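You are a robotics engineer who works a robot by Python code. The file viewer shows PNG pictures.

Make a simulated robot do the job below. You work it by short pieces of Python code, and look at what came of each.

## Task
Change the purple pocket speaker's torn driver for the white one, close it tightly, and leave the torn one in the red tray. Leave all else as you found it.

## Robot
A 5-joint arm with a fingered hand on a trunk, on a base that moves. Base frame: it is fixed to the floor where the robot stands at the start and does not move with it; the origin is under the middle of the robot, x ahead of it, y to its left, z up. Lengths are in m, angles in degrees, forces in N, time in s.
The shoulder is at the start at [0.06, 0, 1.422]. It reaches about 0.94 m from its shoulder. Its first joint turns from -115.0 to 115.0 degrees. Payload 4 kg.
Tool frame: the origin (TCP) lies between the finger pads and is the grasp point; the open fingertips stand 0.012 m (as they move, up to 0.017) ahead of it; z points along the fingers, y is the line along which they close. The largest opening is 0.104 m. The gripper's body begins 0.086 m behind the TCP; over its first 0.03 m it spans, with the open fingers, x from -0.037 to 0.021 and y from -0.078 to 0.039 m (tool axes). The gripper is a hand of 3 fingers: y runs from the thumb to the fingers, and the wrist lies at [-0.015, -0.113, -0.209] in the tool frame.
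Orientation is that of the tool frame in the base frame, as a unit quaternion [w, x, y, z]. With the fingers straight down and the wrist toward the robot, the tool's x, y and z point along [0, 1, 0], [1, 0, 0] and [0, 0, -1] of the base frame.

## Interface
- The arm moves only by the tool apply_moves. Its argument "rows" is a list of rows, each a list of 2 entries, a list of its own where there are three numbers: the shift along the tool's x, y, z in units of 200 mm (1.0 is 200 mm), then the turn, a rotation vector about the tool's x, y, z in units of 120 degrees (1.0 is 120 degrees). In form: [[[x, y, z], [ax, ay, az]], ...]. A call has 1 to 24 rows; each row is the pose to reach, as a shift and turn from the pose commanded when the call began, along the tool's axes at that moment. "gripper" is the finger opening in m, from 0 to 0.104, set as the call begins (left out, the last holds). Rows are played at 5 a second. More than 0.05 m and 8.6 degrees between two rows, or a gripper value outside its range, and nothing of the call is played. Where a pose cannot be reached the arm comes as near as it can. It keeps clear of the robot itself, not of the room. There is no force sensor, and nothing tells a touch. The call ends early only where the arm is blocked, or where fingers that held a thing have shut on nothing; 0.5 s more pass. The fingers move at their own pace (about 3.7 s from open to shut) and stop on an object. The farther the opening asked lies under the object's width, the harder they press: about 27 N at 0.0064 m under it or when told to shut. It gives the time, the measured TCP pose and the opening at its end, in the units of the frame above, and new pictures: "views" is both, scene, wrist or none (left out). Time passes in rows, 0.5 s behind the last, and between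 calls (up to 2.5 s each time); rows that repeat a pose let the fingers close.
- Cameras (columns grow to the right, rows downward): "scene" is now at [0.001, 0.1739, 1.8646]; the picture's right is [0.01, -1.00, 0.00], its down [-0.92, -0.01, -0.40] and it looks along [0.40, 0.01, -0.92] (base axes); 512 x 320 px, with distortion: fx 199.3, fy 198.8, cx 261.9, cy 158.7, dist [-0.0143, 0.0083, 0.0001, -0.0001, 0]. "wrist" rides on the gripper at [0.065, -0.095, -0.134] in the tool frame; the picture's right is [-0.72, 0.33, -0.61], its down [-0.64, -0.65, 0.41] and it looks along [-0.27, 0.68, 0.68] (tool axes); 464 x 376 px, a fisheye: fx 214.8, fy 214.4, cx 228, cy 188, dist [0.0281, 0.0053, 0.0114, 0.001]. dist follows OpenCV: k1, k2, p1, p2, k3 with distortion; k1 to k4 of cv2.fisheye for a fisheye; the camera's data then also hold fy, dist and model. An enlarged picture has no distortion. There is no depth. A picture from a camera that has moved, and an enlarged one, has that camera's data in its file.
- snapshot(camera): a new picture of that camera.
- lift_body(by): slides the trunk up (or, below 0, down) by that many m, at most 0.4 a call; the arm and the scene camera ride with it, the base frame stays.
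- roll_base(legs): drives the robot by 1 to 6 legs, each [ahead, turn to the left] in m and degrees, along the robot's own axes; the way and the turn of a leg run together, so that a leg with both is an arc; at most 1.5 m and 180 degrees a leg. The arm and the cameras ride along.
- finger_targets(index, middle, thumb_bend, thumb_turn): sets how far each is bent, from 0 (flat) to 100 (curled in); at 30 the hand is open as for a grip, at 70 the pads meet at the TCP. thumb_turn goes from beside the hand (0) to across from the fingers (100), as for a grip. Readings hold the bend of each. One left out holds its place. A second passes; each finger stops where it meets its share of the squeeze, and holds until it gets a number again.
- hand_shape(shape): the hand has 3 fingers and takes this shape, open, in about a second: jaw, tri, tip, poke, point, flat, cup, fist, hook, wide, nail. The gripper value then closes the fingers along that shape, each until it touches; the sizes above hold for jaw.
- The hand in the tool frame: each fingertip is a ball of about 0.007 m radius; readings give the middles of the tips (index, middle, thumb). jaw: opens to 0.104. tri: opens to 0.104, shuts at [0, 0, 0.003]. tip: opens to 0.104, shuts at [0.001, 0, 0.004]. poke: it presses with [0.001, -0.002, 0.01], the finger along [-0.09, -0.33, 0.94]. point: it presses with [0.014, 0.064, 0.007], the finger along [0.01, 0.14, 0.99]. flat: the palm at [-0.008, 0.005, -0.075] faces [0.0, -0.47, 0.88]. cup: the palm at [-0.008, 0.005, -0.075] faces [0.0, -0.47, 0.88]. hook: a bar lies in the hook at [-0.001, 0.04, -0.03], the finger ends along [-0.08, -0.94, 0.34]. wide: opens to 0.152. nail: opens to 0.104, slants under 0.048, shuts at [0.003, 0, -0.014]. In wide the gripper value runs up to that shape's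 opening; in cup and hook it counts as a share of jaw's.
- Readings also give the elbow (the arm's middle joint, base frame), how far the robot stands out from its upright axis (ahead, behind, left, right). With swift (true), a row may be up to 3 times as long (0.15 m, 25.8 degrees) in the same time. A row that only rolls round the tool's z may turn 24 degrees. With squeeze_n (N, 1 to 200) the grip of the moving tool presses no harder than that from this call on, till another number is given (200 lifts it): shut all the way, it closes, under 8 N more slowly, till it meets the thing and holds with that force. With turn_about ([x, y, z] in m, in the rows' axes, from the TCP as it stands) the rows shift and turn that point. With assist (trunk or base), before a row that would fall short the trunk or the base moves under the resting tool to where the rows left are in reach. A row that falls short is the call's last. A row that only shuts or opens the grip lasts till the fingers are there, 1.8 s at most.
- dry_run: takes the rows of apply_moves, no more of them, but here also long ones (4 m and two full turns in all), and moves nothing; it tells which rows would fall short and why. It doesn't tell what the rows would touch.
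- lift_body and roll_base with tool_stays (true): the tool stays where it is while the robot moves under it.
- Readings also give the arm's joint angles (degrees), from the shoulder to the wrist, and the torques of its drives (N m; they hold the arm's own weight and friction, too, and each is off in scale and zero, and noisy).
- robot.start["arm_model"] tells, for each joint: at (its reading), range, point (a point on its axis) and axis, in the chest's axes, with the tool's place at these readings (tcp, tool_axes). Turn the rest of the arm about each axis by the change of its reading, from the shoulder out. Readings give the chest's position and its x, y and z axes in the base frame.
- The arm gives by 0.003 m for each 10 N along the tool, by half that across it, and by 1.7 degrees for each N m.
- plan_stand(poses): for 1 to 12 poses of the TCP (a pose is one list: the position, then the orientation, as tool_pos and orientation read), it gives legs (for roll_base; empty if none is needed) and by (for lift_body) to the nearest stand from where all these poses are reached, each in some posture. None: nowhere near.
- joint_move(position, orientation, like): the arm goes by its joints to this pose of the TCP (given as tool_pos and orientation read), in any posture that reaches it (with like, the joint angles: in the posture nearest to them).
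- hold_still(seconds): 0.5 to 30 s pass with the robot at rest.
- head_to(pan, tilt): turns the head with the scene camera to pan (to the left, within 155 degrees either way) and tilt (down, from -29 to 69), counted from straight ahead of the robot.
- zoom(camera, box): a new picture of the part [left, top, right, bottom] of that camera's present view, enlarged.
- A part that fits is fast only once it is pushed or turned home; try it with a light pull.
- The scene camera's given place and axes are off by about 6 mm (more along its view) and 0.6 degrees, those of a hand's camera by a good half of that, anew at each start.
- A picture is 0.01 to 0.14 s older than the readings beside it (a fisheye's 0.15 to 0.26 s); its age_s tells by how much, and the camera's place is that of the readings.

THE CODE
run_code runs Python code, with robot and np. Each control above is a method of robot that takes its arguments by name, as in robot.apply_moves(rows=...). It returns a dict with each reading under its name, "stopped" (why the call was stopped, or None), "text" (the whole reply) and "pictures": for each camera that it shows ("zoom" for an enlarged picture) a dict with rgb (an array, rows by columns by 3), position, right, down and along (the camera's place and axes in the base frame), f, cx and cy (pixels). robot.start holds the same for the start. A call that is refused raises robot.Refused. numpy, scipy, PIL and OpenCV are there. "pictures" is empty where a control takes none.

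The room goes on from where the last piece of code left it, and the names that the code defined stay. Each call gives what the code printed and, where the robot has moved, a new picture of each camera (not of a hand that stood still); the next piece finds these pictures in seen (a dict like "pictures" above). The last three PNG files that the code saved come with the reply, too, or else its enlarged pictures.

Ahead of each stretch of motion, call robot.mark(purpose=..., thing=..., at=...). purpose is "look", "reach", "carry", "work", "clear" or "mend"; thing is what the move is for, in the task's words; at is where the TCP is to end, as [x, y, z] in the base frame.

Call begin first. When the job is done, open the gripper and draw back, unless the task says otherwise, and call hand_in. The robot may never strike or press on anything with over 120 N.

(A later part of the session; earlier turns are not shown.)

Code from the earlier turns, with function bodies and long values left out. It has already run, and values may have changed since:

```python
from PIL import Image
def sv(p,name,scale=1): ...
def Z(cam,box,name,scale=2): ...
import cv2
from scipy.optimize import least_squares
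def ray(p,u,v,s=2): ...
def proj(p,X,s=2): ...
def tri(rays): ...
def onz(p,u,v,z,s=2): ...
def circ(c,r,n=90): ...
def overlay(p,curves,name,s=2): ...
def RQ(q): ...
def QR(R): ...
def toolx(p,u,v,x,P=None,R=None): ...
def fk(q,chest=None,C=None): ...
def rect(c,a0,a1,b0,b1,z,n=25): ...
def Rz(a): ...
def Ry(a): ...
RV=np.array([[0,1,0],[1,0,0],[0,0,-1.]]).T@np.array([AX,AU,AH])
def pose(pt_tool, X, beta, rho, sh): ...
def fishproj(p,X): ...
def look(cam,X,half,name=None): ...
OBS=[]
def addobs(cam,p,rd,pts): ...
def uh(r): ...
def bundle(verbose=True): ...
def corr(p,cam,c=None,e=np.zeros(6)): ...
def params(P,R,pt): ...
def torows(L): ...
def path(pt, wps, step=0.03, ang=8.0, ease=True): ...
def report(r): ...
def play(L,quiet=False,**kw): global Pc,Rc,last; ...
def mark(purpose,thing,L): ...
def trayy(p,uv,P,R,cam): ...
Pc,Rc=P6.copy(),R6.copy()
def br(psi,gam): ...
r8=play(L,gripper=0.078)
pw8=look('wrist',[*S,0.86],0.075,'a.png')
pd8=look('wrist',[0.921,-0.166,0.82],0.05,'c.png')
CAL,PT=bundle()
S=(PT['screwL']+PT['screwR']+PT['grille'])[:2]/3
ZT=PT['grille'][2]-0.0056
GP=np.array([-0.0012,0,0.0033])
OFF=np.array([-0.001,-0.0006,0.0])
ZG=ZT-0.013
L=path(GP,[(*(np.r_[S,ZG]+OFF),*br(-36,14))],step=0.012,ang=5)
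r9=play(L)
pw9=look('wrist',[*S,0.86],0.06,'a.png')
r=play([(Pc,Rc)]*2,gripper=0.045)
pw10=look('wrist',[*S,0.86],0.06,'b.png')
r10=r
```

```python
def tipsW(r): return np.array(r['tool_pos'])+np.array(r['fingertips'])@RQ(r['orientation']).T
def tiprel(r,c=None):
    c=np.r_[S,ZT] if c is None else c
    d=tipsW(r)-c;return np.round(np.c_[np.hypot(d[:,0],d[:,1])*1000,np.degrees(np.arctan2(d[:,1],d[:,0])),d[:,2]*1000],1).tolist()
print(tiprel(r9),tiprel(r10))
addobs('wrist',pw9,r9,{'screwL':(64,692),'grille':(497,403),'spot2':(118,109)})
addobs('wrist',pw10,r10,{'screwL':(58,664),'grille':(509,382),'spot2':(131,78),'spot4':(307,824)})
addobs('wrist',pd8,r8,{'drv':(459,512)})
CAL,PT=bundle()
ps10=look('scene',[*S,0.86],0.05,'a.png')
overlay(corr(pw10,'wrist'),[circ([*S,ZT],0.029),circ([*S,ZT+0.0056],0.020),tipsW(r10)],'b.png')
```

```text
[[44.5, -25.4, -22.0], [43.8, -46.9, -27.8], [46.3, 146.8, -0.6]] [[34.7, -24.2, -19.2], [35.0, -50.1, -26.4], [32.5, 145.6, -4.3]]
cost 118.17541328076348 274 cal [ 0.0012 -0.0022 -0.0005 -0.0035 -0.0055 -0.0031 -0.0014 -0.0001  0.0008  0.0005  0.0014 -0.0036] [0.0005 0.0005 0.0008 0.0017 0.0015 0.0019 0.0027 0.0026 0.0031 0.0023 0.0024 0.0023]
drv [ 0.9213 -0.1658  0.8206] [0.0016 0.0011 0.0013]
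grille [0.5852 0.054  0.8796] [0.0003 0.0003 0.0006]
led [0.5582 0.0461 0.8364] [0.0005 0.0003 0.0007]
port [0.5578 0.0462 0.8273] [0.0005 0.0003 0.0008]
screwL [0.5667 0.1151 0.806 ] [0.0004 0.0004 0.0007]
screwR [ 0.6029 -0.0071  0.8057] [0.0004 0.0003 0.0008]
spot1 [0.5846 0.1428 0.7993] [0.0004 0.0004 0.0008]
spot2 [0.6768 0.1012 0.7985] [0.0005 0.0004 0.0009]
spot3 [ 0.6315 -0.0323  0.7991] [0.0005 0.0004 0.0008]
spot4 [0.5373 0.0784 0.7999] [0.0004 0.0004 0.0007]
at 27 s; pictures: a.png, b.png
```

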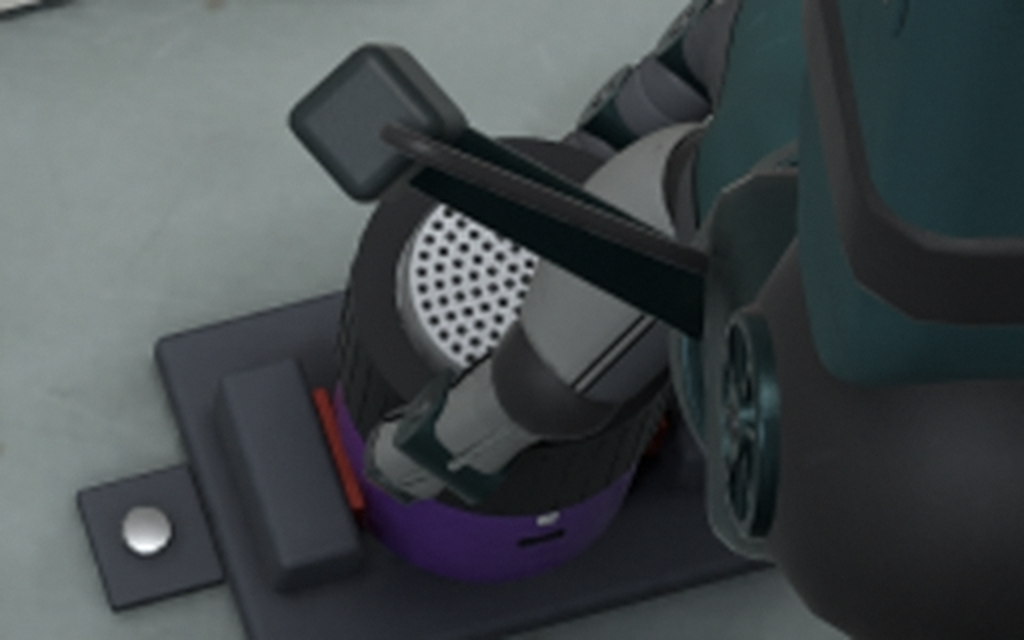

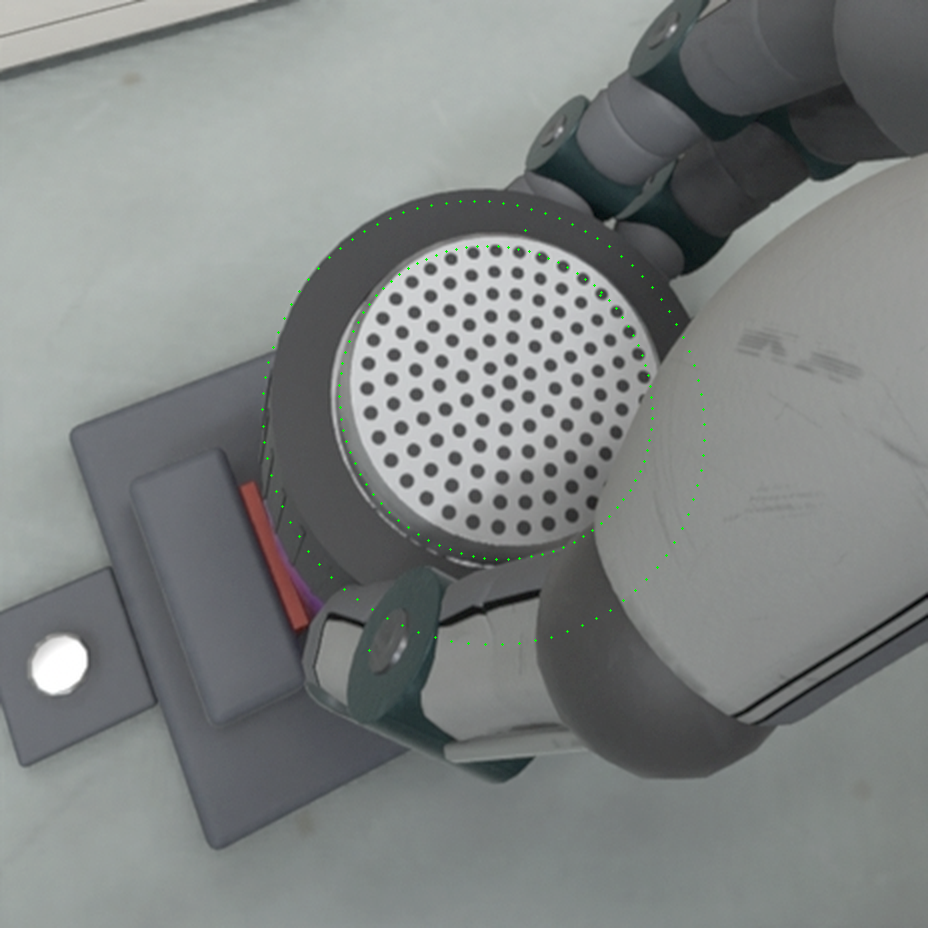

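```python
OBS.pop(-2)
def turnpath(p0,p1,z0,z1,gam=14,ang=6,c=None):
    c=S if c is None else c
    n=max(2,int(abs(p1-p0)/4))
    return path(GP,[(*(np.r_[c,z0+(z1-z0)*t]+OFF),*br(p0+(p1-p0)*t,gam)) for t in np.linspace(0,1,n+1)[1:]],ang=ang,step=0.01)
def unwrap(p,cam,a0,a1,z0,z1,r=0.029,c=None):
    c=S if c is None else c
    A,Zs=np.meshgrid(np.radians(np.arange(a0,a1,0.2)),np.arange(z1,z0,-0.0001))
    X=np.c_[c[0]+r*np.cos(A).ravel(),c[1]+r*np.sin(A).ravel(),Zs.ravel()]
    uv=proj(corr(p,cam),X,1).astype(np.float32)
    im=cv2.remap(np.asarray(p['rgb']).astype(np.uint8),uv[:,0].reshape(A.shape),uv[:,1].reshape(A.shape),cv2.INTER_CUBIC)
    return np.clip(im*2.5,0,255).astype(np.uint8)
OFF=np.array([0.0,-0.001,0.0])
L=turnpath(-36,0,ZG,ZG+0.0004,ang=5)
mark('work',"purple pocket speaker's screw ring",L)
r11=play(L);print(tiprel(r11))
pw11=look('wrist',[*S,0.86],0.05,'a.png');ps11=look('scene',[*S,0.86],0.05,'b.png')
```

```text
t 29.8 stop None pos [0.5863 0.0554 0.8655] err mm [0.7 1.  0.8] deg [ 0.09 -0.66 -0.18] gap 0.0498
  q [-6.2, 78.7, 0.0, 110.9, 0.0, -33.3, 0.3] tq [-1.44, -15.79, -0.32, 0.27, 0.01, -0.29, 0.04] bend [51.0, 50.0, 52.0, 100.0] tips [[0.0062, 0.0328, 0.0034], [-0.0111, 0.0331, 0.0043], [-0.0027, -0.0356, 0.0035]] chest [0.1499, 0.0003, 1.4188]
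[[33.4, 18.5, -19.5], [34.2, -11.1, -20.4], [34.0, -171.6, -3.8]]
at 30 s; pictures: scene, wrist, a.png, b.png
```

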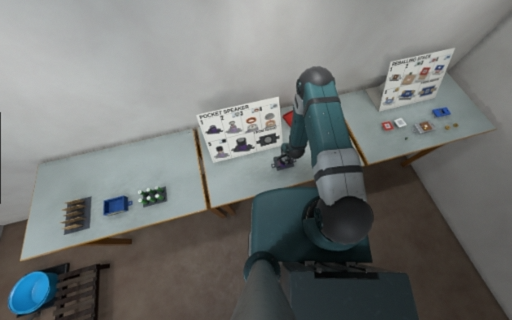

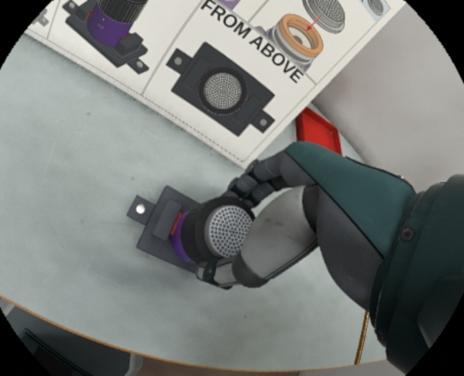

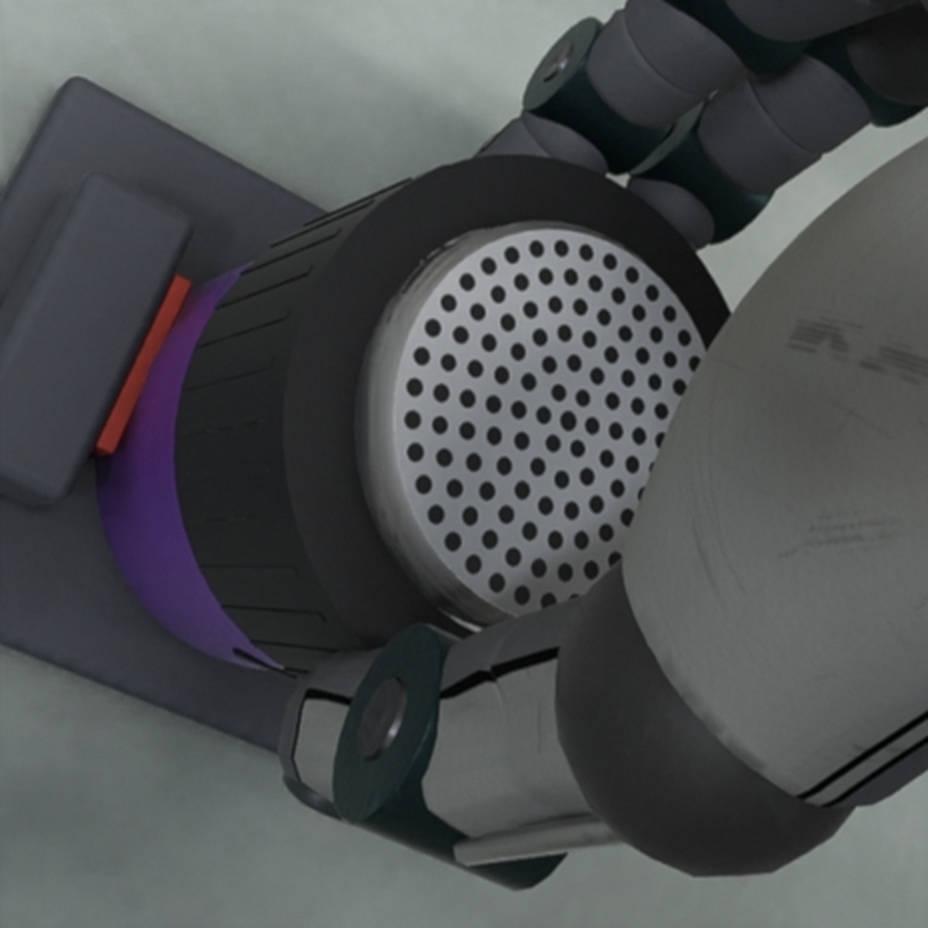

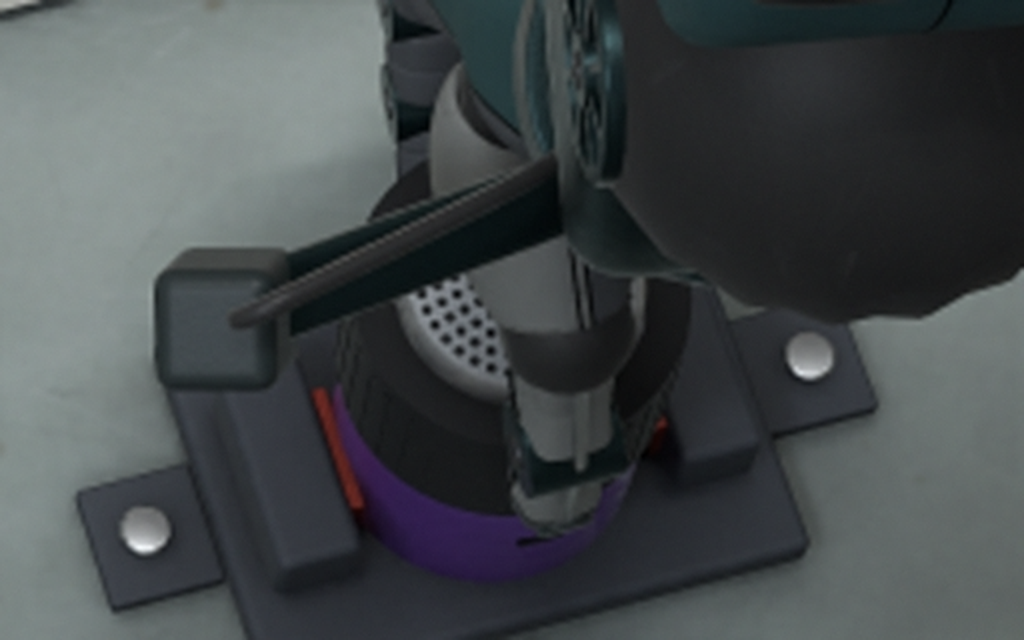

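```python
L=turnpath(0,36,ZG+0.0004,ZG+0.0006,ang=7)
mark('work',"purple pocket speaker's screw ring",L)
r12=play(L);print(tiprel(r12))
WB=[150,175,270,295]
pw12=Z('wrist',WB,'a.png');ps12=look('scene',[*S,0.86],0.05,'b.png')
```

```text
t 31.9 stop None pos [0.5842 0.0576 0.8653] err mm [0.5 2.4 1.1] deg [ 0.53 -0.69 -0.3 ] gap 0.0497
  q [-11.1, 80.6, 0.0, 113.7, 0.0, -45.0, -44.8] tq [-3.78, -13.25, -0.28, 1.69, 0.0, -0.04, 0.07] bend [51.0, 52.0, 51.0, 100.0] tips [[0.0047, 0.032, 0.0045], [-0.011, 0.0308, 0.0031], [0.0017, -0.0371, 0.0028]] chest [0.1517, -0.001, 1.4207]
[[32.3, 56.4, -21.8], [33.4, 31.7, -14.6], [35.0, -139.4, -3.5]]
at 32 s; pictures: scene, wrist, a.png, b.png
```

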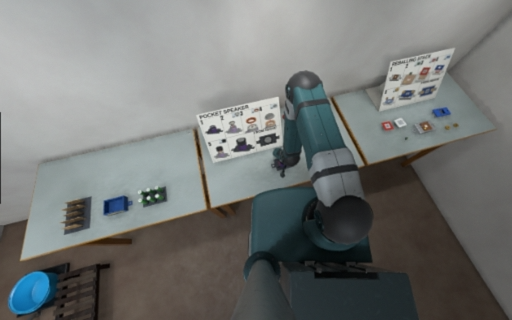

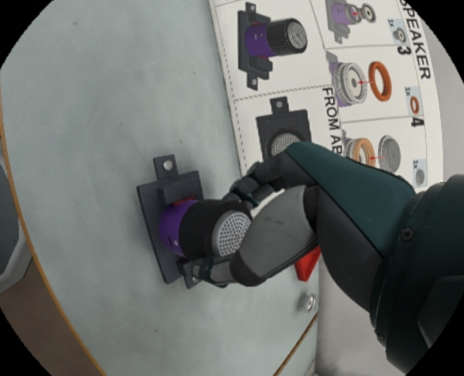

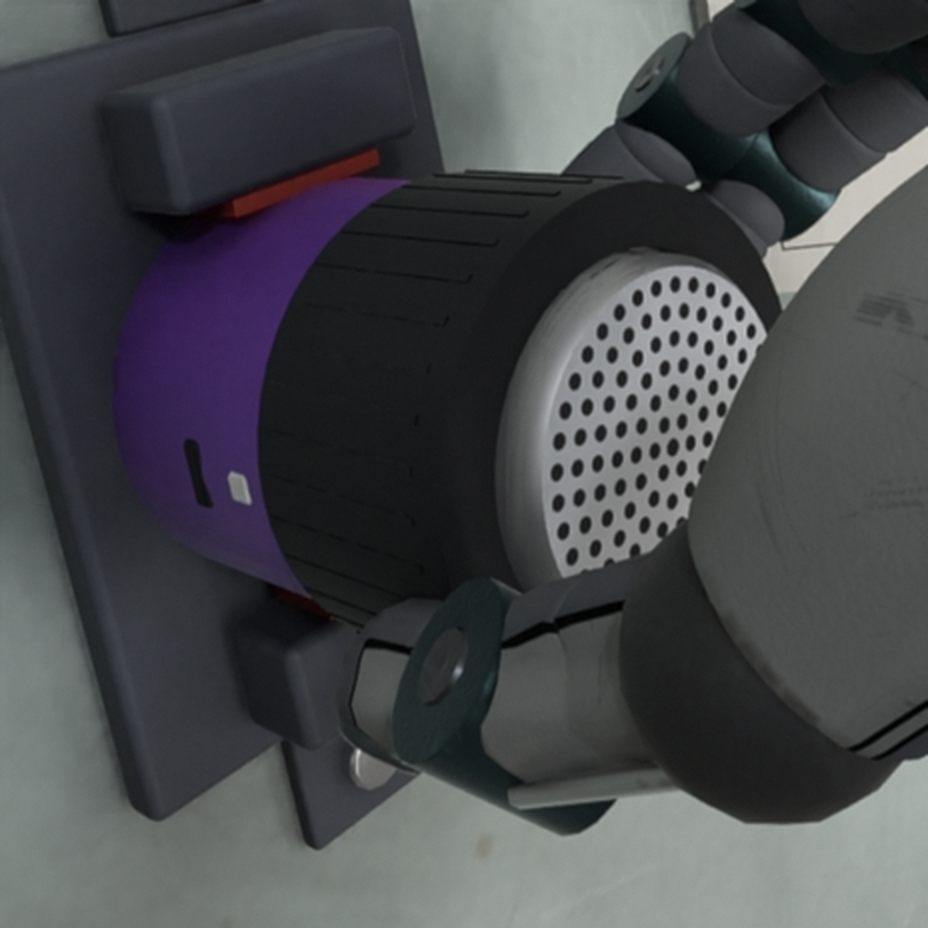

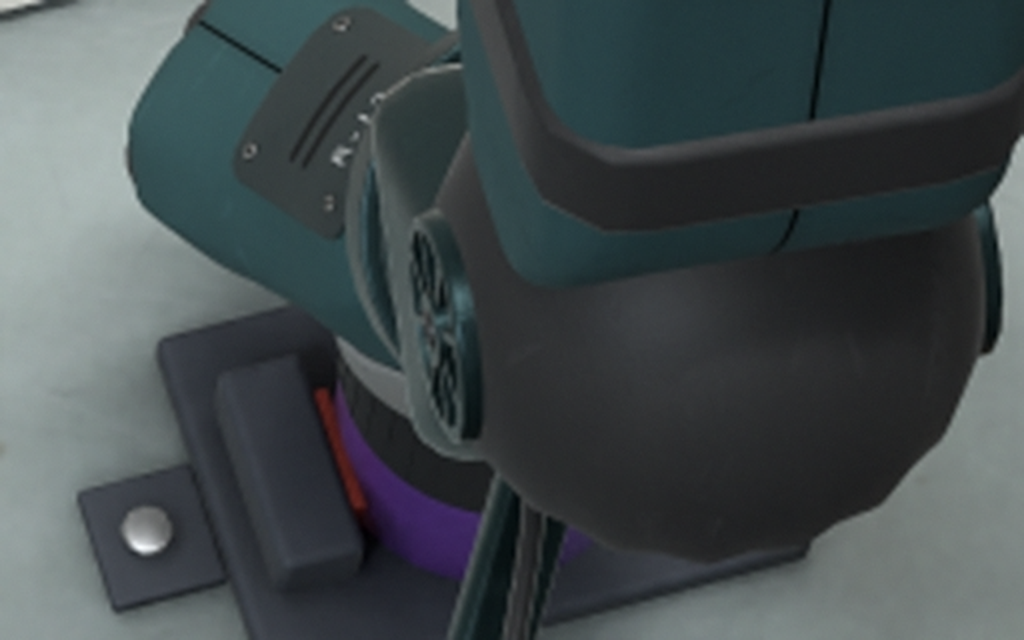

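```python
GP=np.array([-0.0012,-0.001,0.0033]);OFF=np.array([0.0,-0.0003,0.0])
RING="purple pocket speaker's screw ring"
def stroke(pa,pb,pc,z0,z1,sq,gam=14,ang=7.5):
    L=[(Pc,Rc)]+turnpath(pa,pb,z0,z0,gam,ang=8.3)
    mark('reach',RING,L);ra=play(L,quiet=True,gripper=0.072)
    L=[(Pc,Rc)]+turnpath(pb,pc,z0,z1,gam,ang=ang)
    mark('work',RING,L);r=play(L,gripper=0.04,squeeze_n=sq);print(tiprel(r));return r
r13=stroke(36,-38,36,ZG+0.0006,ZG+0.0013,12)
pw13=Z('wrist',WB,'a.png');ps13=look('scene',[*S,0.86],0.05,'b.png')
```

```text
t 40.2 stop None pos [0.5842 0.0587 0.8657] err mm [-0.1  2.1  1. ] deg [ 0.06 -0.    0.19] gap 0.0528
  q [-11.2, 80.4, 0.0, 113.6, 0.0, -44.1, -45.6] tq [-2.27, -13.78, -0.2, 0.19, 0.01, -0.26, 0.03] bend [51.0, 51.0, 48.0, 99.0] tips [[0.0049, 0.0318, 0.0041], [-0.0105, 0.0318, 0.0037], [0.0009, -0.037, 0.0036]] chest [0.1506, -0.0003, 1.4206]
[[33.1, 58.8, -21.5], [34.6, 34.6, -15.6], [34.1, -138.3, -3.0]]
at 40 s; pictures: scene, wrist, a.png, b.png
```

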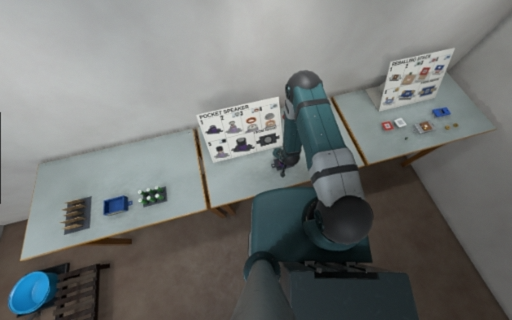

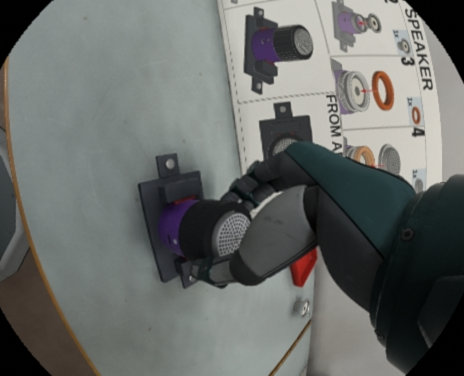

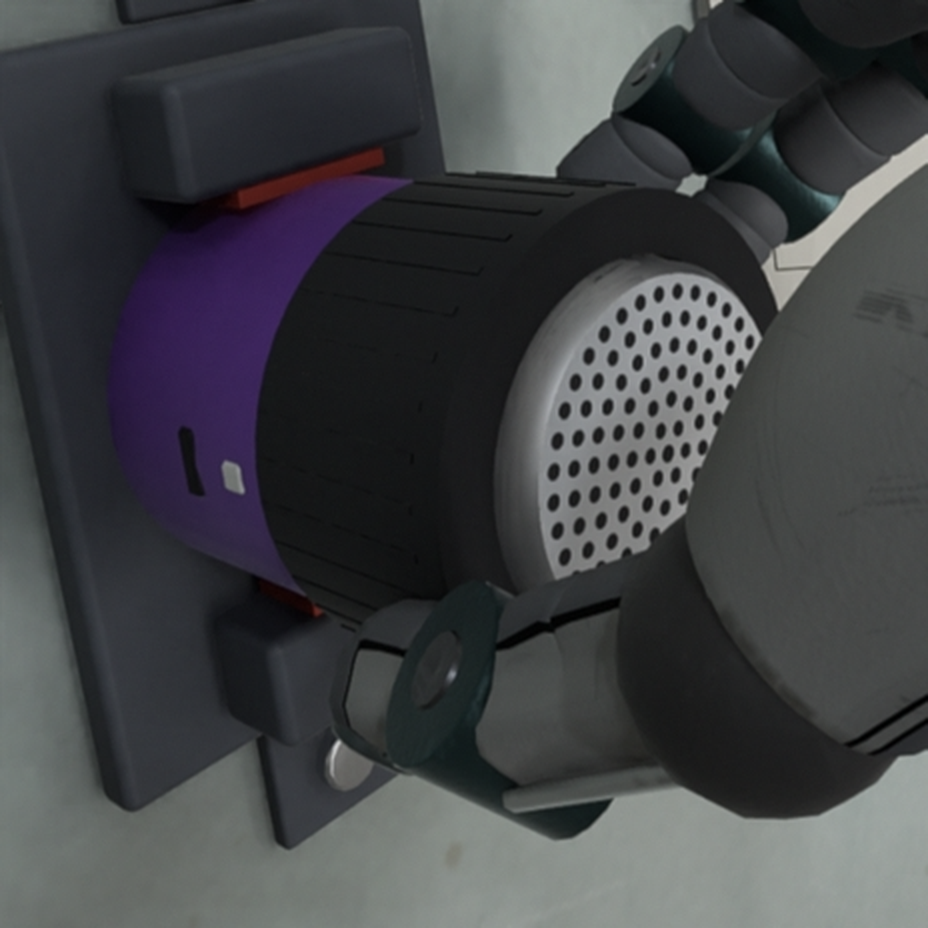

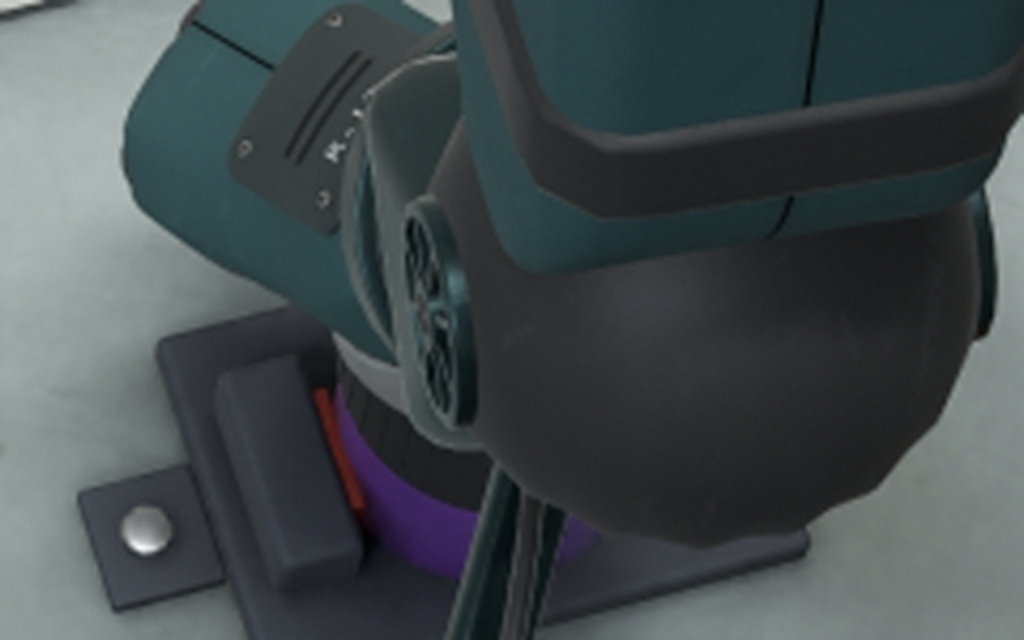

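```python
from scipy.ndimage import map_coordinates
def edgez(p,cam,angs,r,z0,z1):
    q=corr(p,cam);im=np.asarray(p['rgb']).astype(float);ch=im[...,2]-im[...,1];zs=np.arange(z0,z1,0.00005);out=[]
    for a in np.radians(angs):
        uv=proj(q,np.c_[np.full(len(zs),S[0]+r*np.cos(a)),np.full(len(zs),S[1]+r*np.sin(a)),zs],1)
        v=map_coordinates(ch,[uv[:,1],uv[:,0]],order=1);n=len(v)//6
        a0,a1=v[:n].mean(),v[-n:].mean();out.append(z0+(z1-z0)*np.mean((v-a1)/(a0-a1)>0.5))
    return np.array(out)
A=np.arange(135,175,1.)
for n,p in [('10',ps10),('11',ps11),('12',ps12),('13',ps13)]:
    e=edgez(p,'scene',A,0.029,0.838,0.854).mean();b=edgez(p,'scene',A,0.0272,0.800,0.816).mean();print(n,e,b,round((e-b)*1000,2))
A=np.arange(145,185,1.)
for n,p in [('12',pw12),('13',pw13)]:
    e=edgez(p,'wrist',A,0.029,0.840,0.852).mean();b=edgez(p,'wrist',A,0.0272,0.802,0.813).mean();print(n,e,b,round((e-b)*1000,2))
```

```text
10 0.8434716510903426 0.80645875 37.01
11 0.8433133956386293 0.8068212500000002 36.49
12 0.8429171339563861 0.80638875 36.53
13 0.8433607476635514 0.8064525 36.91
12 0.8455780082987552 0.8105137499999999 35.06
13 0.844980497925311 0.80844375 36.54
at 40 s; pictures: none, as the robot has not moved
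```

```python
def blob(p,uv,dark,w=16):
    im=np.asarray(p['rgb']).astype(float);u,v=int(uv[0]/2),int(uv[1]/2)
    sub=im[v-w:v+w+1,u-w:u+w+1]
    m=(sub[...,2]<0.5*(sub[...,2].min()+np.percentile(sub[...,2],70))) if dark else (sub[...,1]>0.5*(np.percentile(sub[...,1],98)+np.median(sub[...,1])))
    n,lab,stt,cen=cv2.connectedComponentsWithStats(m.astype(np.uint8))
    k=1+np.argmin(np.linalg.norm(cen[1:]-w,axis=1)+100*(stt[1:,4]<15));return (cen[k]+[u-w,v-w]+0.5)*2-0.5
def reg(p,cam,pts):
    def f(e):
        q=corr(p,cam,e=e);return np.concatenate([e[:3]/0.001,e[3:]/0.002]+[(proj(q,PT[n])[0]-uv)/1.0 for n,uv in pts.items()])
    s=least_squares(f,np.zeros(6),x_scale=0.001);return corr(p,cam,e=s.x),s
def ringz(p):
    q=corr(p,'wrist');pts={'led':blob(p,proj(q,PT['led'])[0],False,22),'port':blob(p,proj(q,PT['port'])[0],True,28)}
    q,s=reg(p,'wrist',pts)
    im=np.asarray(p['rgb']).astype(float);ch=im[...,2]-im[...,1];zs=np.arange(0.8405,0.853,0.00002);out=[]
    for a in np.radians(np.r_[160:188:1.]):
        uv=proj(q,np.c_[np.full(len(zs),S[0]+0.029*np.cos(a)),np.full(len(zs),S[1]+0.029*np.sin(a)),zs],1)
        v=map_coordinates(im[...,2],[uv[:,1],uv[:,0]],order=1);a0,a1=v[:60].mean(),v[-60:].mean();out.append(zs[np.max(np.nonzero((v-a1)/(a0-a1)>0.5))])
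    return round(float(np.mean(out)),5),np.round(s.x[:3]*1000,1)
print(ringz(pw12),ringz(pw13))
```

```text
(0.84203, array([-1.6,  0.9, -0.9])) (0.84322, array([-0.4,  1.3, -0.4]))
at 40 s; pictures: none, as the robot has not moved
```

```python
def crop(p,uv,w=40,k=6):
    im=np.asarray(p['rgb']);u,v=int(uv[0]/2),int(uv[1]/2)
    return cv2.resize(((im[v-w:v+w,u-w:u+w]/255.)**0.6*255).astype(np.uint8),None,fx=k,fy=k,interpolation=cv2.INTER_CUBIC)
Image.fromarray(np.hstack([crop(pw12,(239,487)),crop(pw13,(233,477))])).save('a.png')
for p in (pw12,pw13):
    q=corr(p,'wrist');print(proj(q,PT['led']),proj(q,PT['port']),blob(p,proj(q,PT['led'])[0],False,22),blob(p,proj(q,PT['port'])[0],True,28))
Image.fromarray(np.hstack([crop(p,(420,480),60,3) for p in (ps10,ps11,ps12,ps13)])).save('b.png')
```

```text
[[222.3012 478.8694]] [[177.9732 463.5613]] [238.9844 487.7031] [196.5278 473.2778]
[[227.9367 463.3086]] [[184.1054 447.8648]] [232.4403 476.709 ] [189.6525 461.0424]
at 40 s; pictures: a.png, b.png
```

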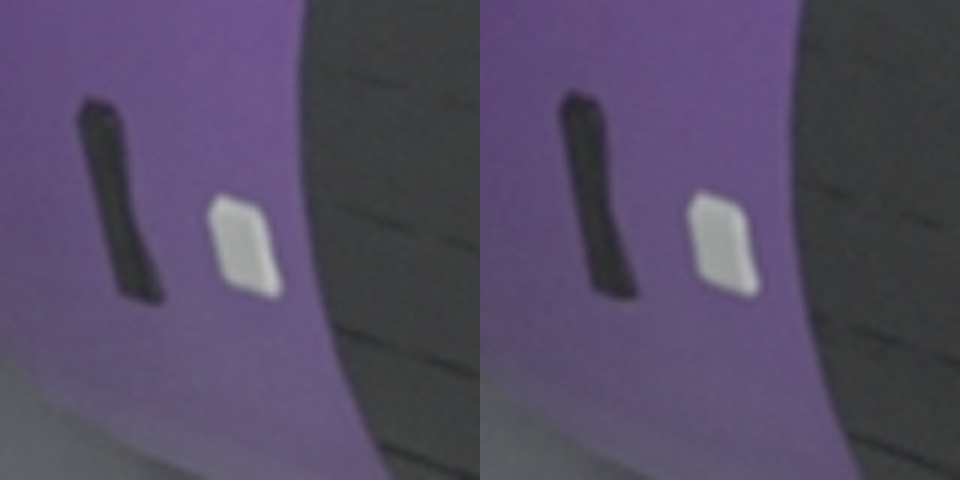

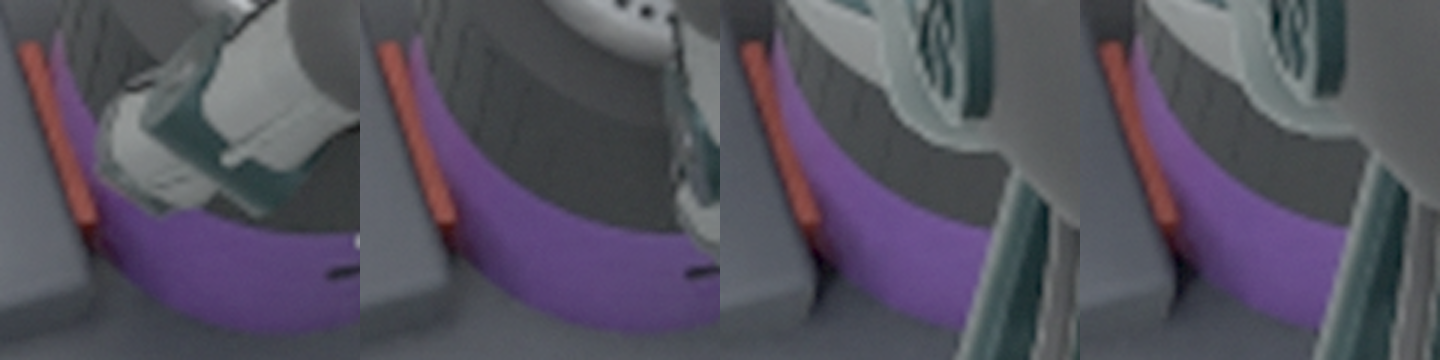

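```python
def ringz(p):
    q=corr(p,'wrist');a=blob(p,proj(q,PT['led'])[0],False,22);b=blob(p,proj(q,PT['port'])[0],True,28)
    im=np.asarray(p['rgb']).astype(float);ts=np.arange(0.3,3,0.005);out=[]
    n=np.array([-(a-b)[1],(a-b)[0]])
    for s in np.linspace(-0.3,0.3,13):
        uv=((a+s*n+ts[:,None]*(a-b))+0.5)/2-0.5
        v=map_coordinates(im[...,2],[uv[:,1],uv[:,0]],order=1);a0=v[10:20].mean();a1=v[-60:].mean();out.append(ts[np.max(np.nonzero(v>0.5*(a0+a1)))])
    return round(float(np.mean(out))*9.1,2)
r14=stroke(36,-38,36,ZG+0.0003,ZG+0.0023,12)
pw14=Z('wrist',WB,'a.png');print([ringz(p) for p in (pw12,pw13,pw14)])
```

```text
t 48.5 stop None pos [0.5841 0.0586 0.8653] err mm [-0.2  2.  -0.4] deg [ 0.38 -0.53  0.06] gap 0.0524
  q [-11.3, 80.5, 0.0, 113.7, 0.0, -44.7, -45.2] tq [-2.14, -15.3, -0.16, 0.4, 0.0, -0.49, 0.01] bend [51.0, 52.0, 49.0, 99.0] tips [[0.0049, 0.0323, 0.0041], [-0.0116, 0.0314, 0.0045], [0.0016, -0.0384, 0.0028]] chest [0.1506, -0.0007, 1.421]
[[33.5, 58.4, -21.7], [34.4, 32.1, -15.9], [35.6, -139.8, -3.0]]
[5.06, 5.42, 5.75]
at 49 s; pictures: scene, wrist, a.png
```

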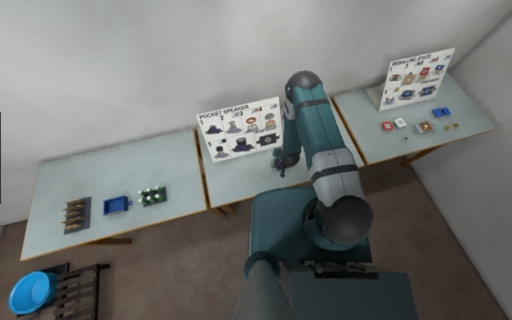

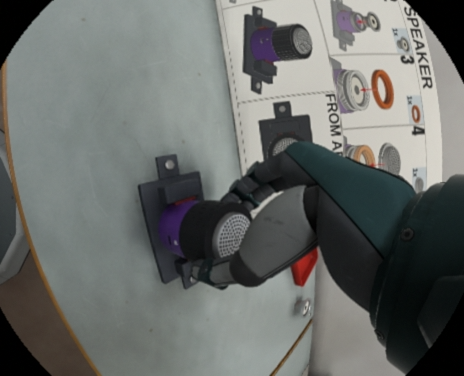

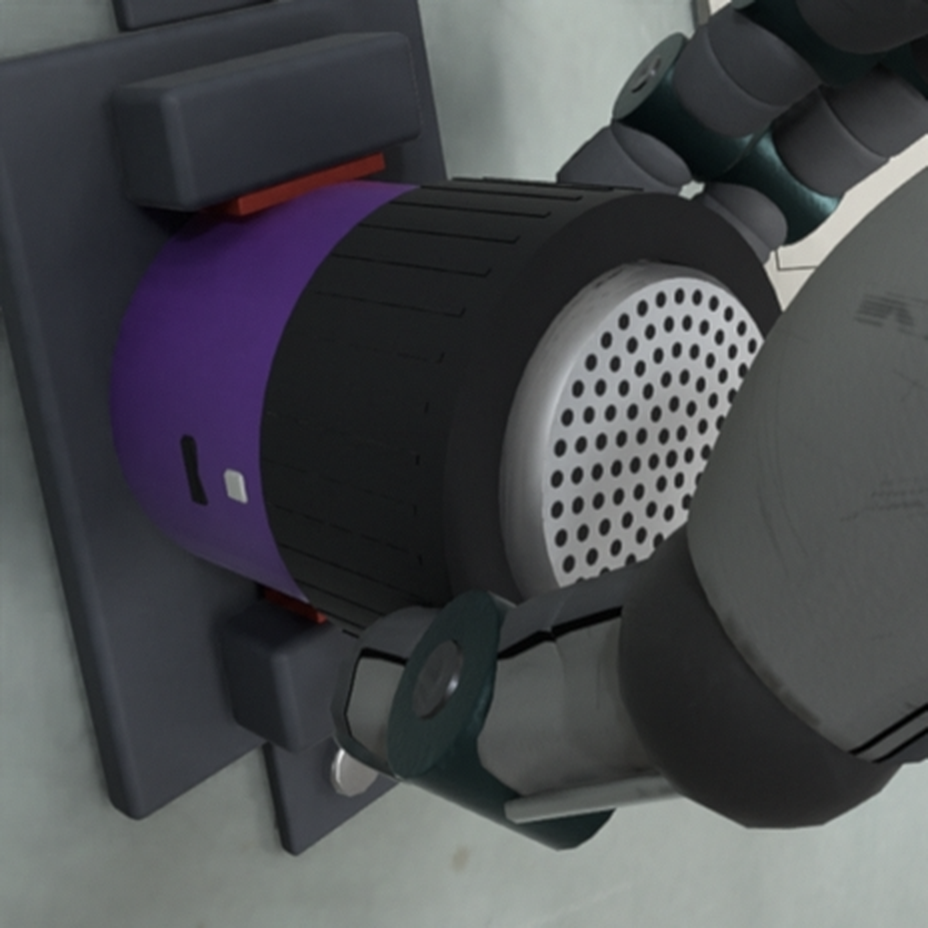

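```python
H=[5.06,5.42,5.75]
for i in range(3):
    dz=(H[-1]-5.06)/1000
    r=stroke(36,-38,36,ZG+dz,ZG+dz+0.0022,12)
    pw=Z('wrist',WB,'a.png');H.append(ringz(pw));print(H)
    if abs(H[-1]-H[-2]-0.35)>0.16: break
```

```text
t 56.7 stop None pos [0.585  0.0587 0.8656] err mm [ 0.7  2.1 -0.7] deg [ 0.39 -0.18 -0.01] gap 0.0522
  q [-11.3, 80.4, 0.0, 113.6, 0.0, -44.2, -45.1] tq [-3.66, -15.78, -0.27, 0.26, 0.0, -0.66, 0.09] bend [51.0, 51.0, 50.0, 100.0] tips [[0.0049, 0.0322, 0.0047], [-0.0126, 0.031, 0.0038], [-0.0003, -0.036, 0.0024]] chest [0.1507, 0.0002, 1.4208]
[[33.8, 57.0, -22.0], [35.2, 30.3, -14.7], [32.2, -136.6, -2.1]]
[5.06, 5.42, 5.75, 6.02]
t 65.1 stop None pos [0.5851 0.0578 0.8663] err mm [ 0.8  1.2 -0.2] deg [ 0.14 -0.2  -0.02] gap 0.0533
  q [-11.2, 80.3, 0.0, 113.8, 0.0, -44.3, -45.2] tq [-2.6, -16.22, -0.02, -0.88, -0.01, -0.64, 0.04] bend [51.0, 51.0, 49.0, 99.0] tips [[0.0052, 0.0319, 0.0038], [-0.0109, 0.0316, 0.0028], [0.0028, -0.0366, 0.0022]] chest [0.1507, 0.0009, 1.4203]
[[33.0, 57.0, -20.7], [35.0, 32.3, -13.9], [33.7, -140.3, -2.1]]
[5.06, 5.42, 5.75, 6.02, 6.5]
t 73.5 stop None pos [0.585  0.0583 0.8672] err mm [0.7 1.7 0.2] deg [ 0.07 -0.27  0.21] gap 0.0525
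  q [-11.2, 80.3, 0.0, 113.9, 0.0, -44.5, -45.5] tq [-2.28, -15.09, -0.27, 0.54, -0.02, -0.48, 0.04] bend [51.0, 52.0, 49.0, 100.0] tips [[0.0051, 0.0313, 0.0047], [-0.0114, 0.0315, 0.0039], [0.0001, -0.0366, 0.0031]] chest [0.1511, 0.0002, 1.4192]
[[32.5, 57.3, -20.4], [35.1, 31.8, -13.8], [33.2, -136.0, -1.0]]
[5.06, 5.42, 5.75, 6.02, 6.5, 6.8]
at 73 s; pictures: scene, wrist, a.png
```

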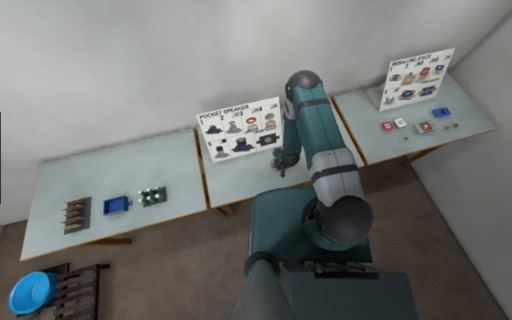

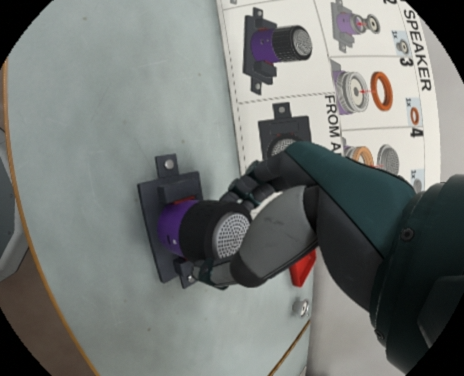

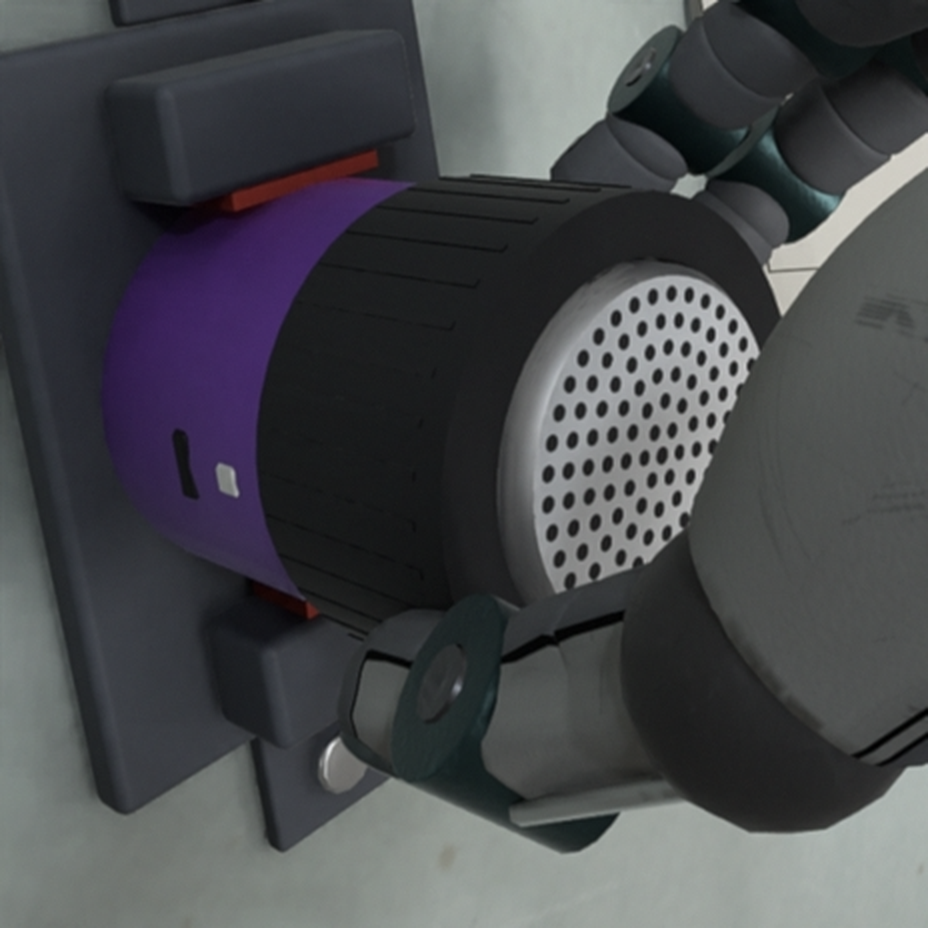

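```python
for i in range(4):
    dz=(H[-1]-5.06)/1000
    r=stroke(36,-38,36,ZG+dz,ZG+dz+0.0022,12)
    pw=Z('wrist',WB,'a.png');H.append(ringz(pw));print(H)
    if abs(H[-1]-H[-2]-0.35)>0.18: break
```

```text
t 81.9 stop None pos [0.584 0.058 0.867] err mm [-0.3  1.4 -0.3] deg [-0.03 -0.23  0.19] gap 0.0528
  q [-11.2, 80.1, 0.0, 113.9, 0.0, -44.1, -45.6] tq [-4.01, -16.13, -0.09, -0.34, -0.02, -0.69, 0.1] bend [51.0, 52.0, 48.0, 100.0] tips [[0.0061, 0.0321, 0.0037], [-0.0113, 0.0305, 0.0038], [0.0, -0.038, 0.0025]] chest [0.1511, -0.0005, 1.4204]
[[32.9, 60.4, -20.3], [33.1, 32.0, -13.7], [35.3, -136.9, -0.2]]
[5.06, 5.42, 5.75, 6.02, 6.5, 6.8, 7.08]
t 90.2 stop None pos [0.5858 0.0581 0.8684] err mm [1.5 1.5 0.8] deg [ 0.26 -0.26 -0.11] gap 0.0522
  q [-11.2, 80.0, 0.0, 114.0, 0.0, -44.3, -45.3] tq [-2.4, -15.74, -0.42, 0.64, 0.02, -0.43, 0.03] bend [51.0, 51.0, 48.0, 99.0] tips [[0.0045, 0.0325, 0.004], [-0.0109, 0.0319, 0.0039], [0.0008, -0.0366, 0.003]] chest [0.15, -0.0007, 1.4208]
[[34.2, 54.8, -18.6], [35.9, 31.4, -12.8], [32.8, -136.3, -0.1]]
[5.06, 5.42, 5.75, 6.02, 6.5, 6.8, 7.08, 7.33]
t 98.4 stop None pos [0.5857 0.0583 0.8675] err mm [ 1.4  1.7 -0.4] deg [ 0.22 -0.58  0.17] gap 0.0532
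  q [-11.2, 80.1, 0.0, 114.1, 0.0, -44.6, -45.4] tq [-3.1, -14.96, -0.37, 1.26, 0.0, -0.2, 0.11] bend [51.0, 52.0, 48.0, 99.0] tips [[0.0065, 0.0319, 0.0037], [-0.0113, 0.029, 0.0042], [0.0019, -0.0384, 0.0033]] chest [0.1517, -0.0008, 1.4206]
[[34.0, 58.8, -19.7], [33.3, 29.9, -13.0], [34.8, -137.7, -1.3]]
[5.06, 5.42, 5.75, 6.02, 6.5, 6.8, 7.08, 7.33, 7.36]
at 98 s; pictures: scene, wrist, a.png
```

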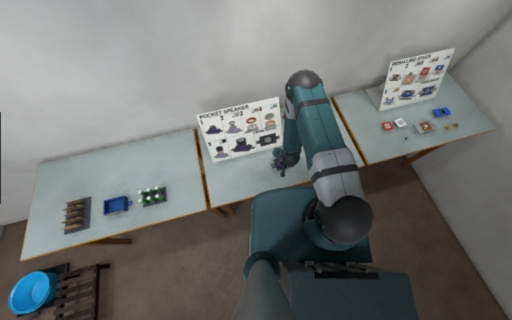

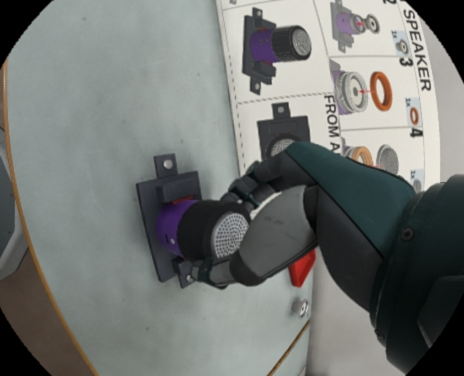

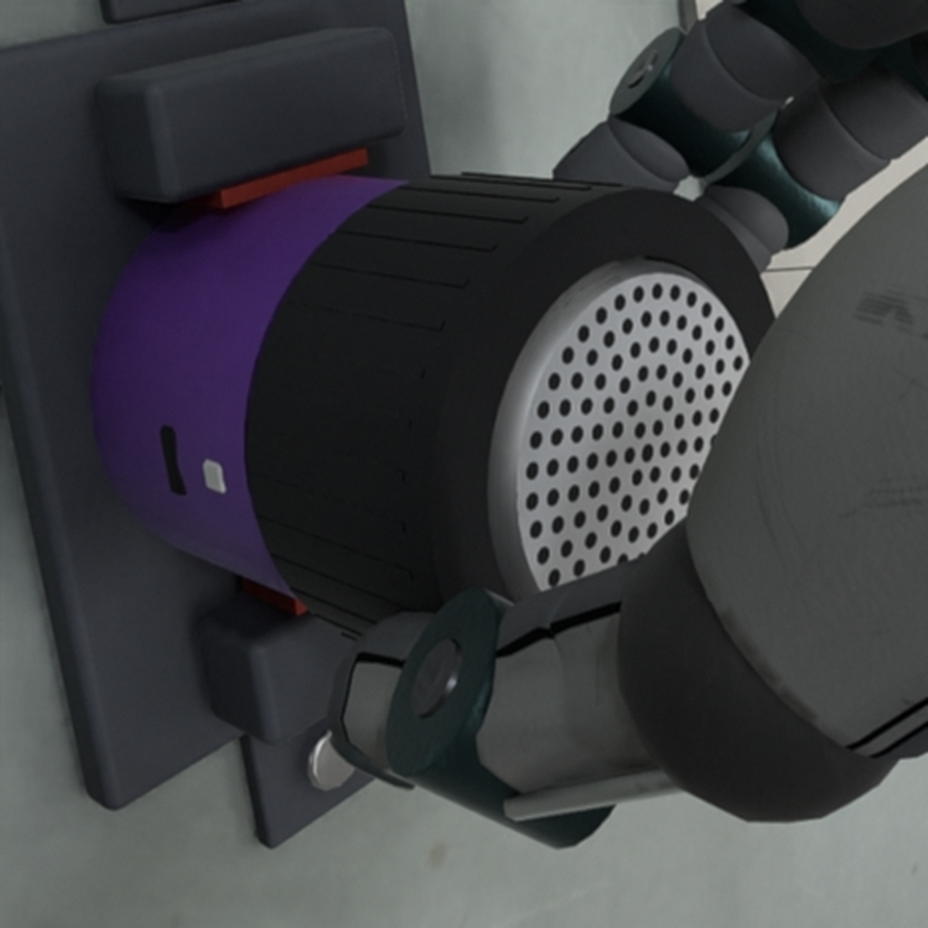

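```python
G0=np.array([-0.0012,0,0.0033])
ZL=0.8637
L=[(Pc,Rc)]+path(G0,[(*(np.r_[S,ZL]+OFF),37,0)],ang=8.3)
mark('reach',RING,L);ra=play(L,gripper=0.072);print(tiprel(ra))
WB0=[160,170,280,290]
pwa=Z('wrist',WB0,'a.png')
L=[(Pc,Rc)]*2+path(G0,[(*(np.r_[S,ZL+0.005]+OFF),37,0)],step=0.002)
mark('work',RING,L);rb=play(L,gripper=0.04,squeeze_n=12);print(tiprel(rb))
pwb=Z('wrist',WB0,'b.png')
```

```text
t 101.7 stop None pos [0.5851 0.0552 0.8674] err mm [0.3 0.2 0.4] deg [ 0.   -0.01 -0.  ] gap 0.0762
  q [-6.2, 83.1, 0.0, 115.3, 0.0, -55.4, 0.1] tq [0.3, -14.55, -0.05, 0.75, 0.0, -0.73, 0.0] bend [42.0, 42.0, 40.0, 99.0] tips [[0.0062, 0.0427, 0.0048], [-0.0107, 0.0435, 0.0045], [0.0011, -0.0452, 0.0028]] chest [0.1517, 0.0005, 1.42]
[[43.6, 15.7, -11.5], [44.8, -6.3, -11.2], [45.0, -176.7, -9.5]]
t 103.8 stop None pos [0.5856 0.0544 0.8663] err mm [ 0.8 -0.6 -5.7] deg [-0.16 -0.01  0.08] gap 0.0496
  q [-6.2, 82.8, 0.0, 115.6, 0.0, -55.4, 0.0] tq [-0.93, -18.66, -0.38, 1.01, 0.01, -1.62, 0.14] bend [51.0, 51.0, 51.0, 100.0] tips [[0.0067, 0.0318, 0.0044], [-0.0126, 0.0322, 0.0047], [0.0003, -0.0358, 0.0027]] chest [0.1513, -0.0006, 1.4208]
[[33.2, 18.1, -12.2], [35.2, -14.5, -12.5], [35.1, -174.7, -10.5]]
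at 104 s; pictures: scene, wrist, a.png, b.png
```

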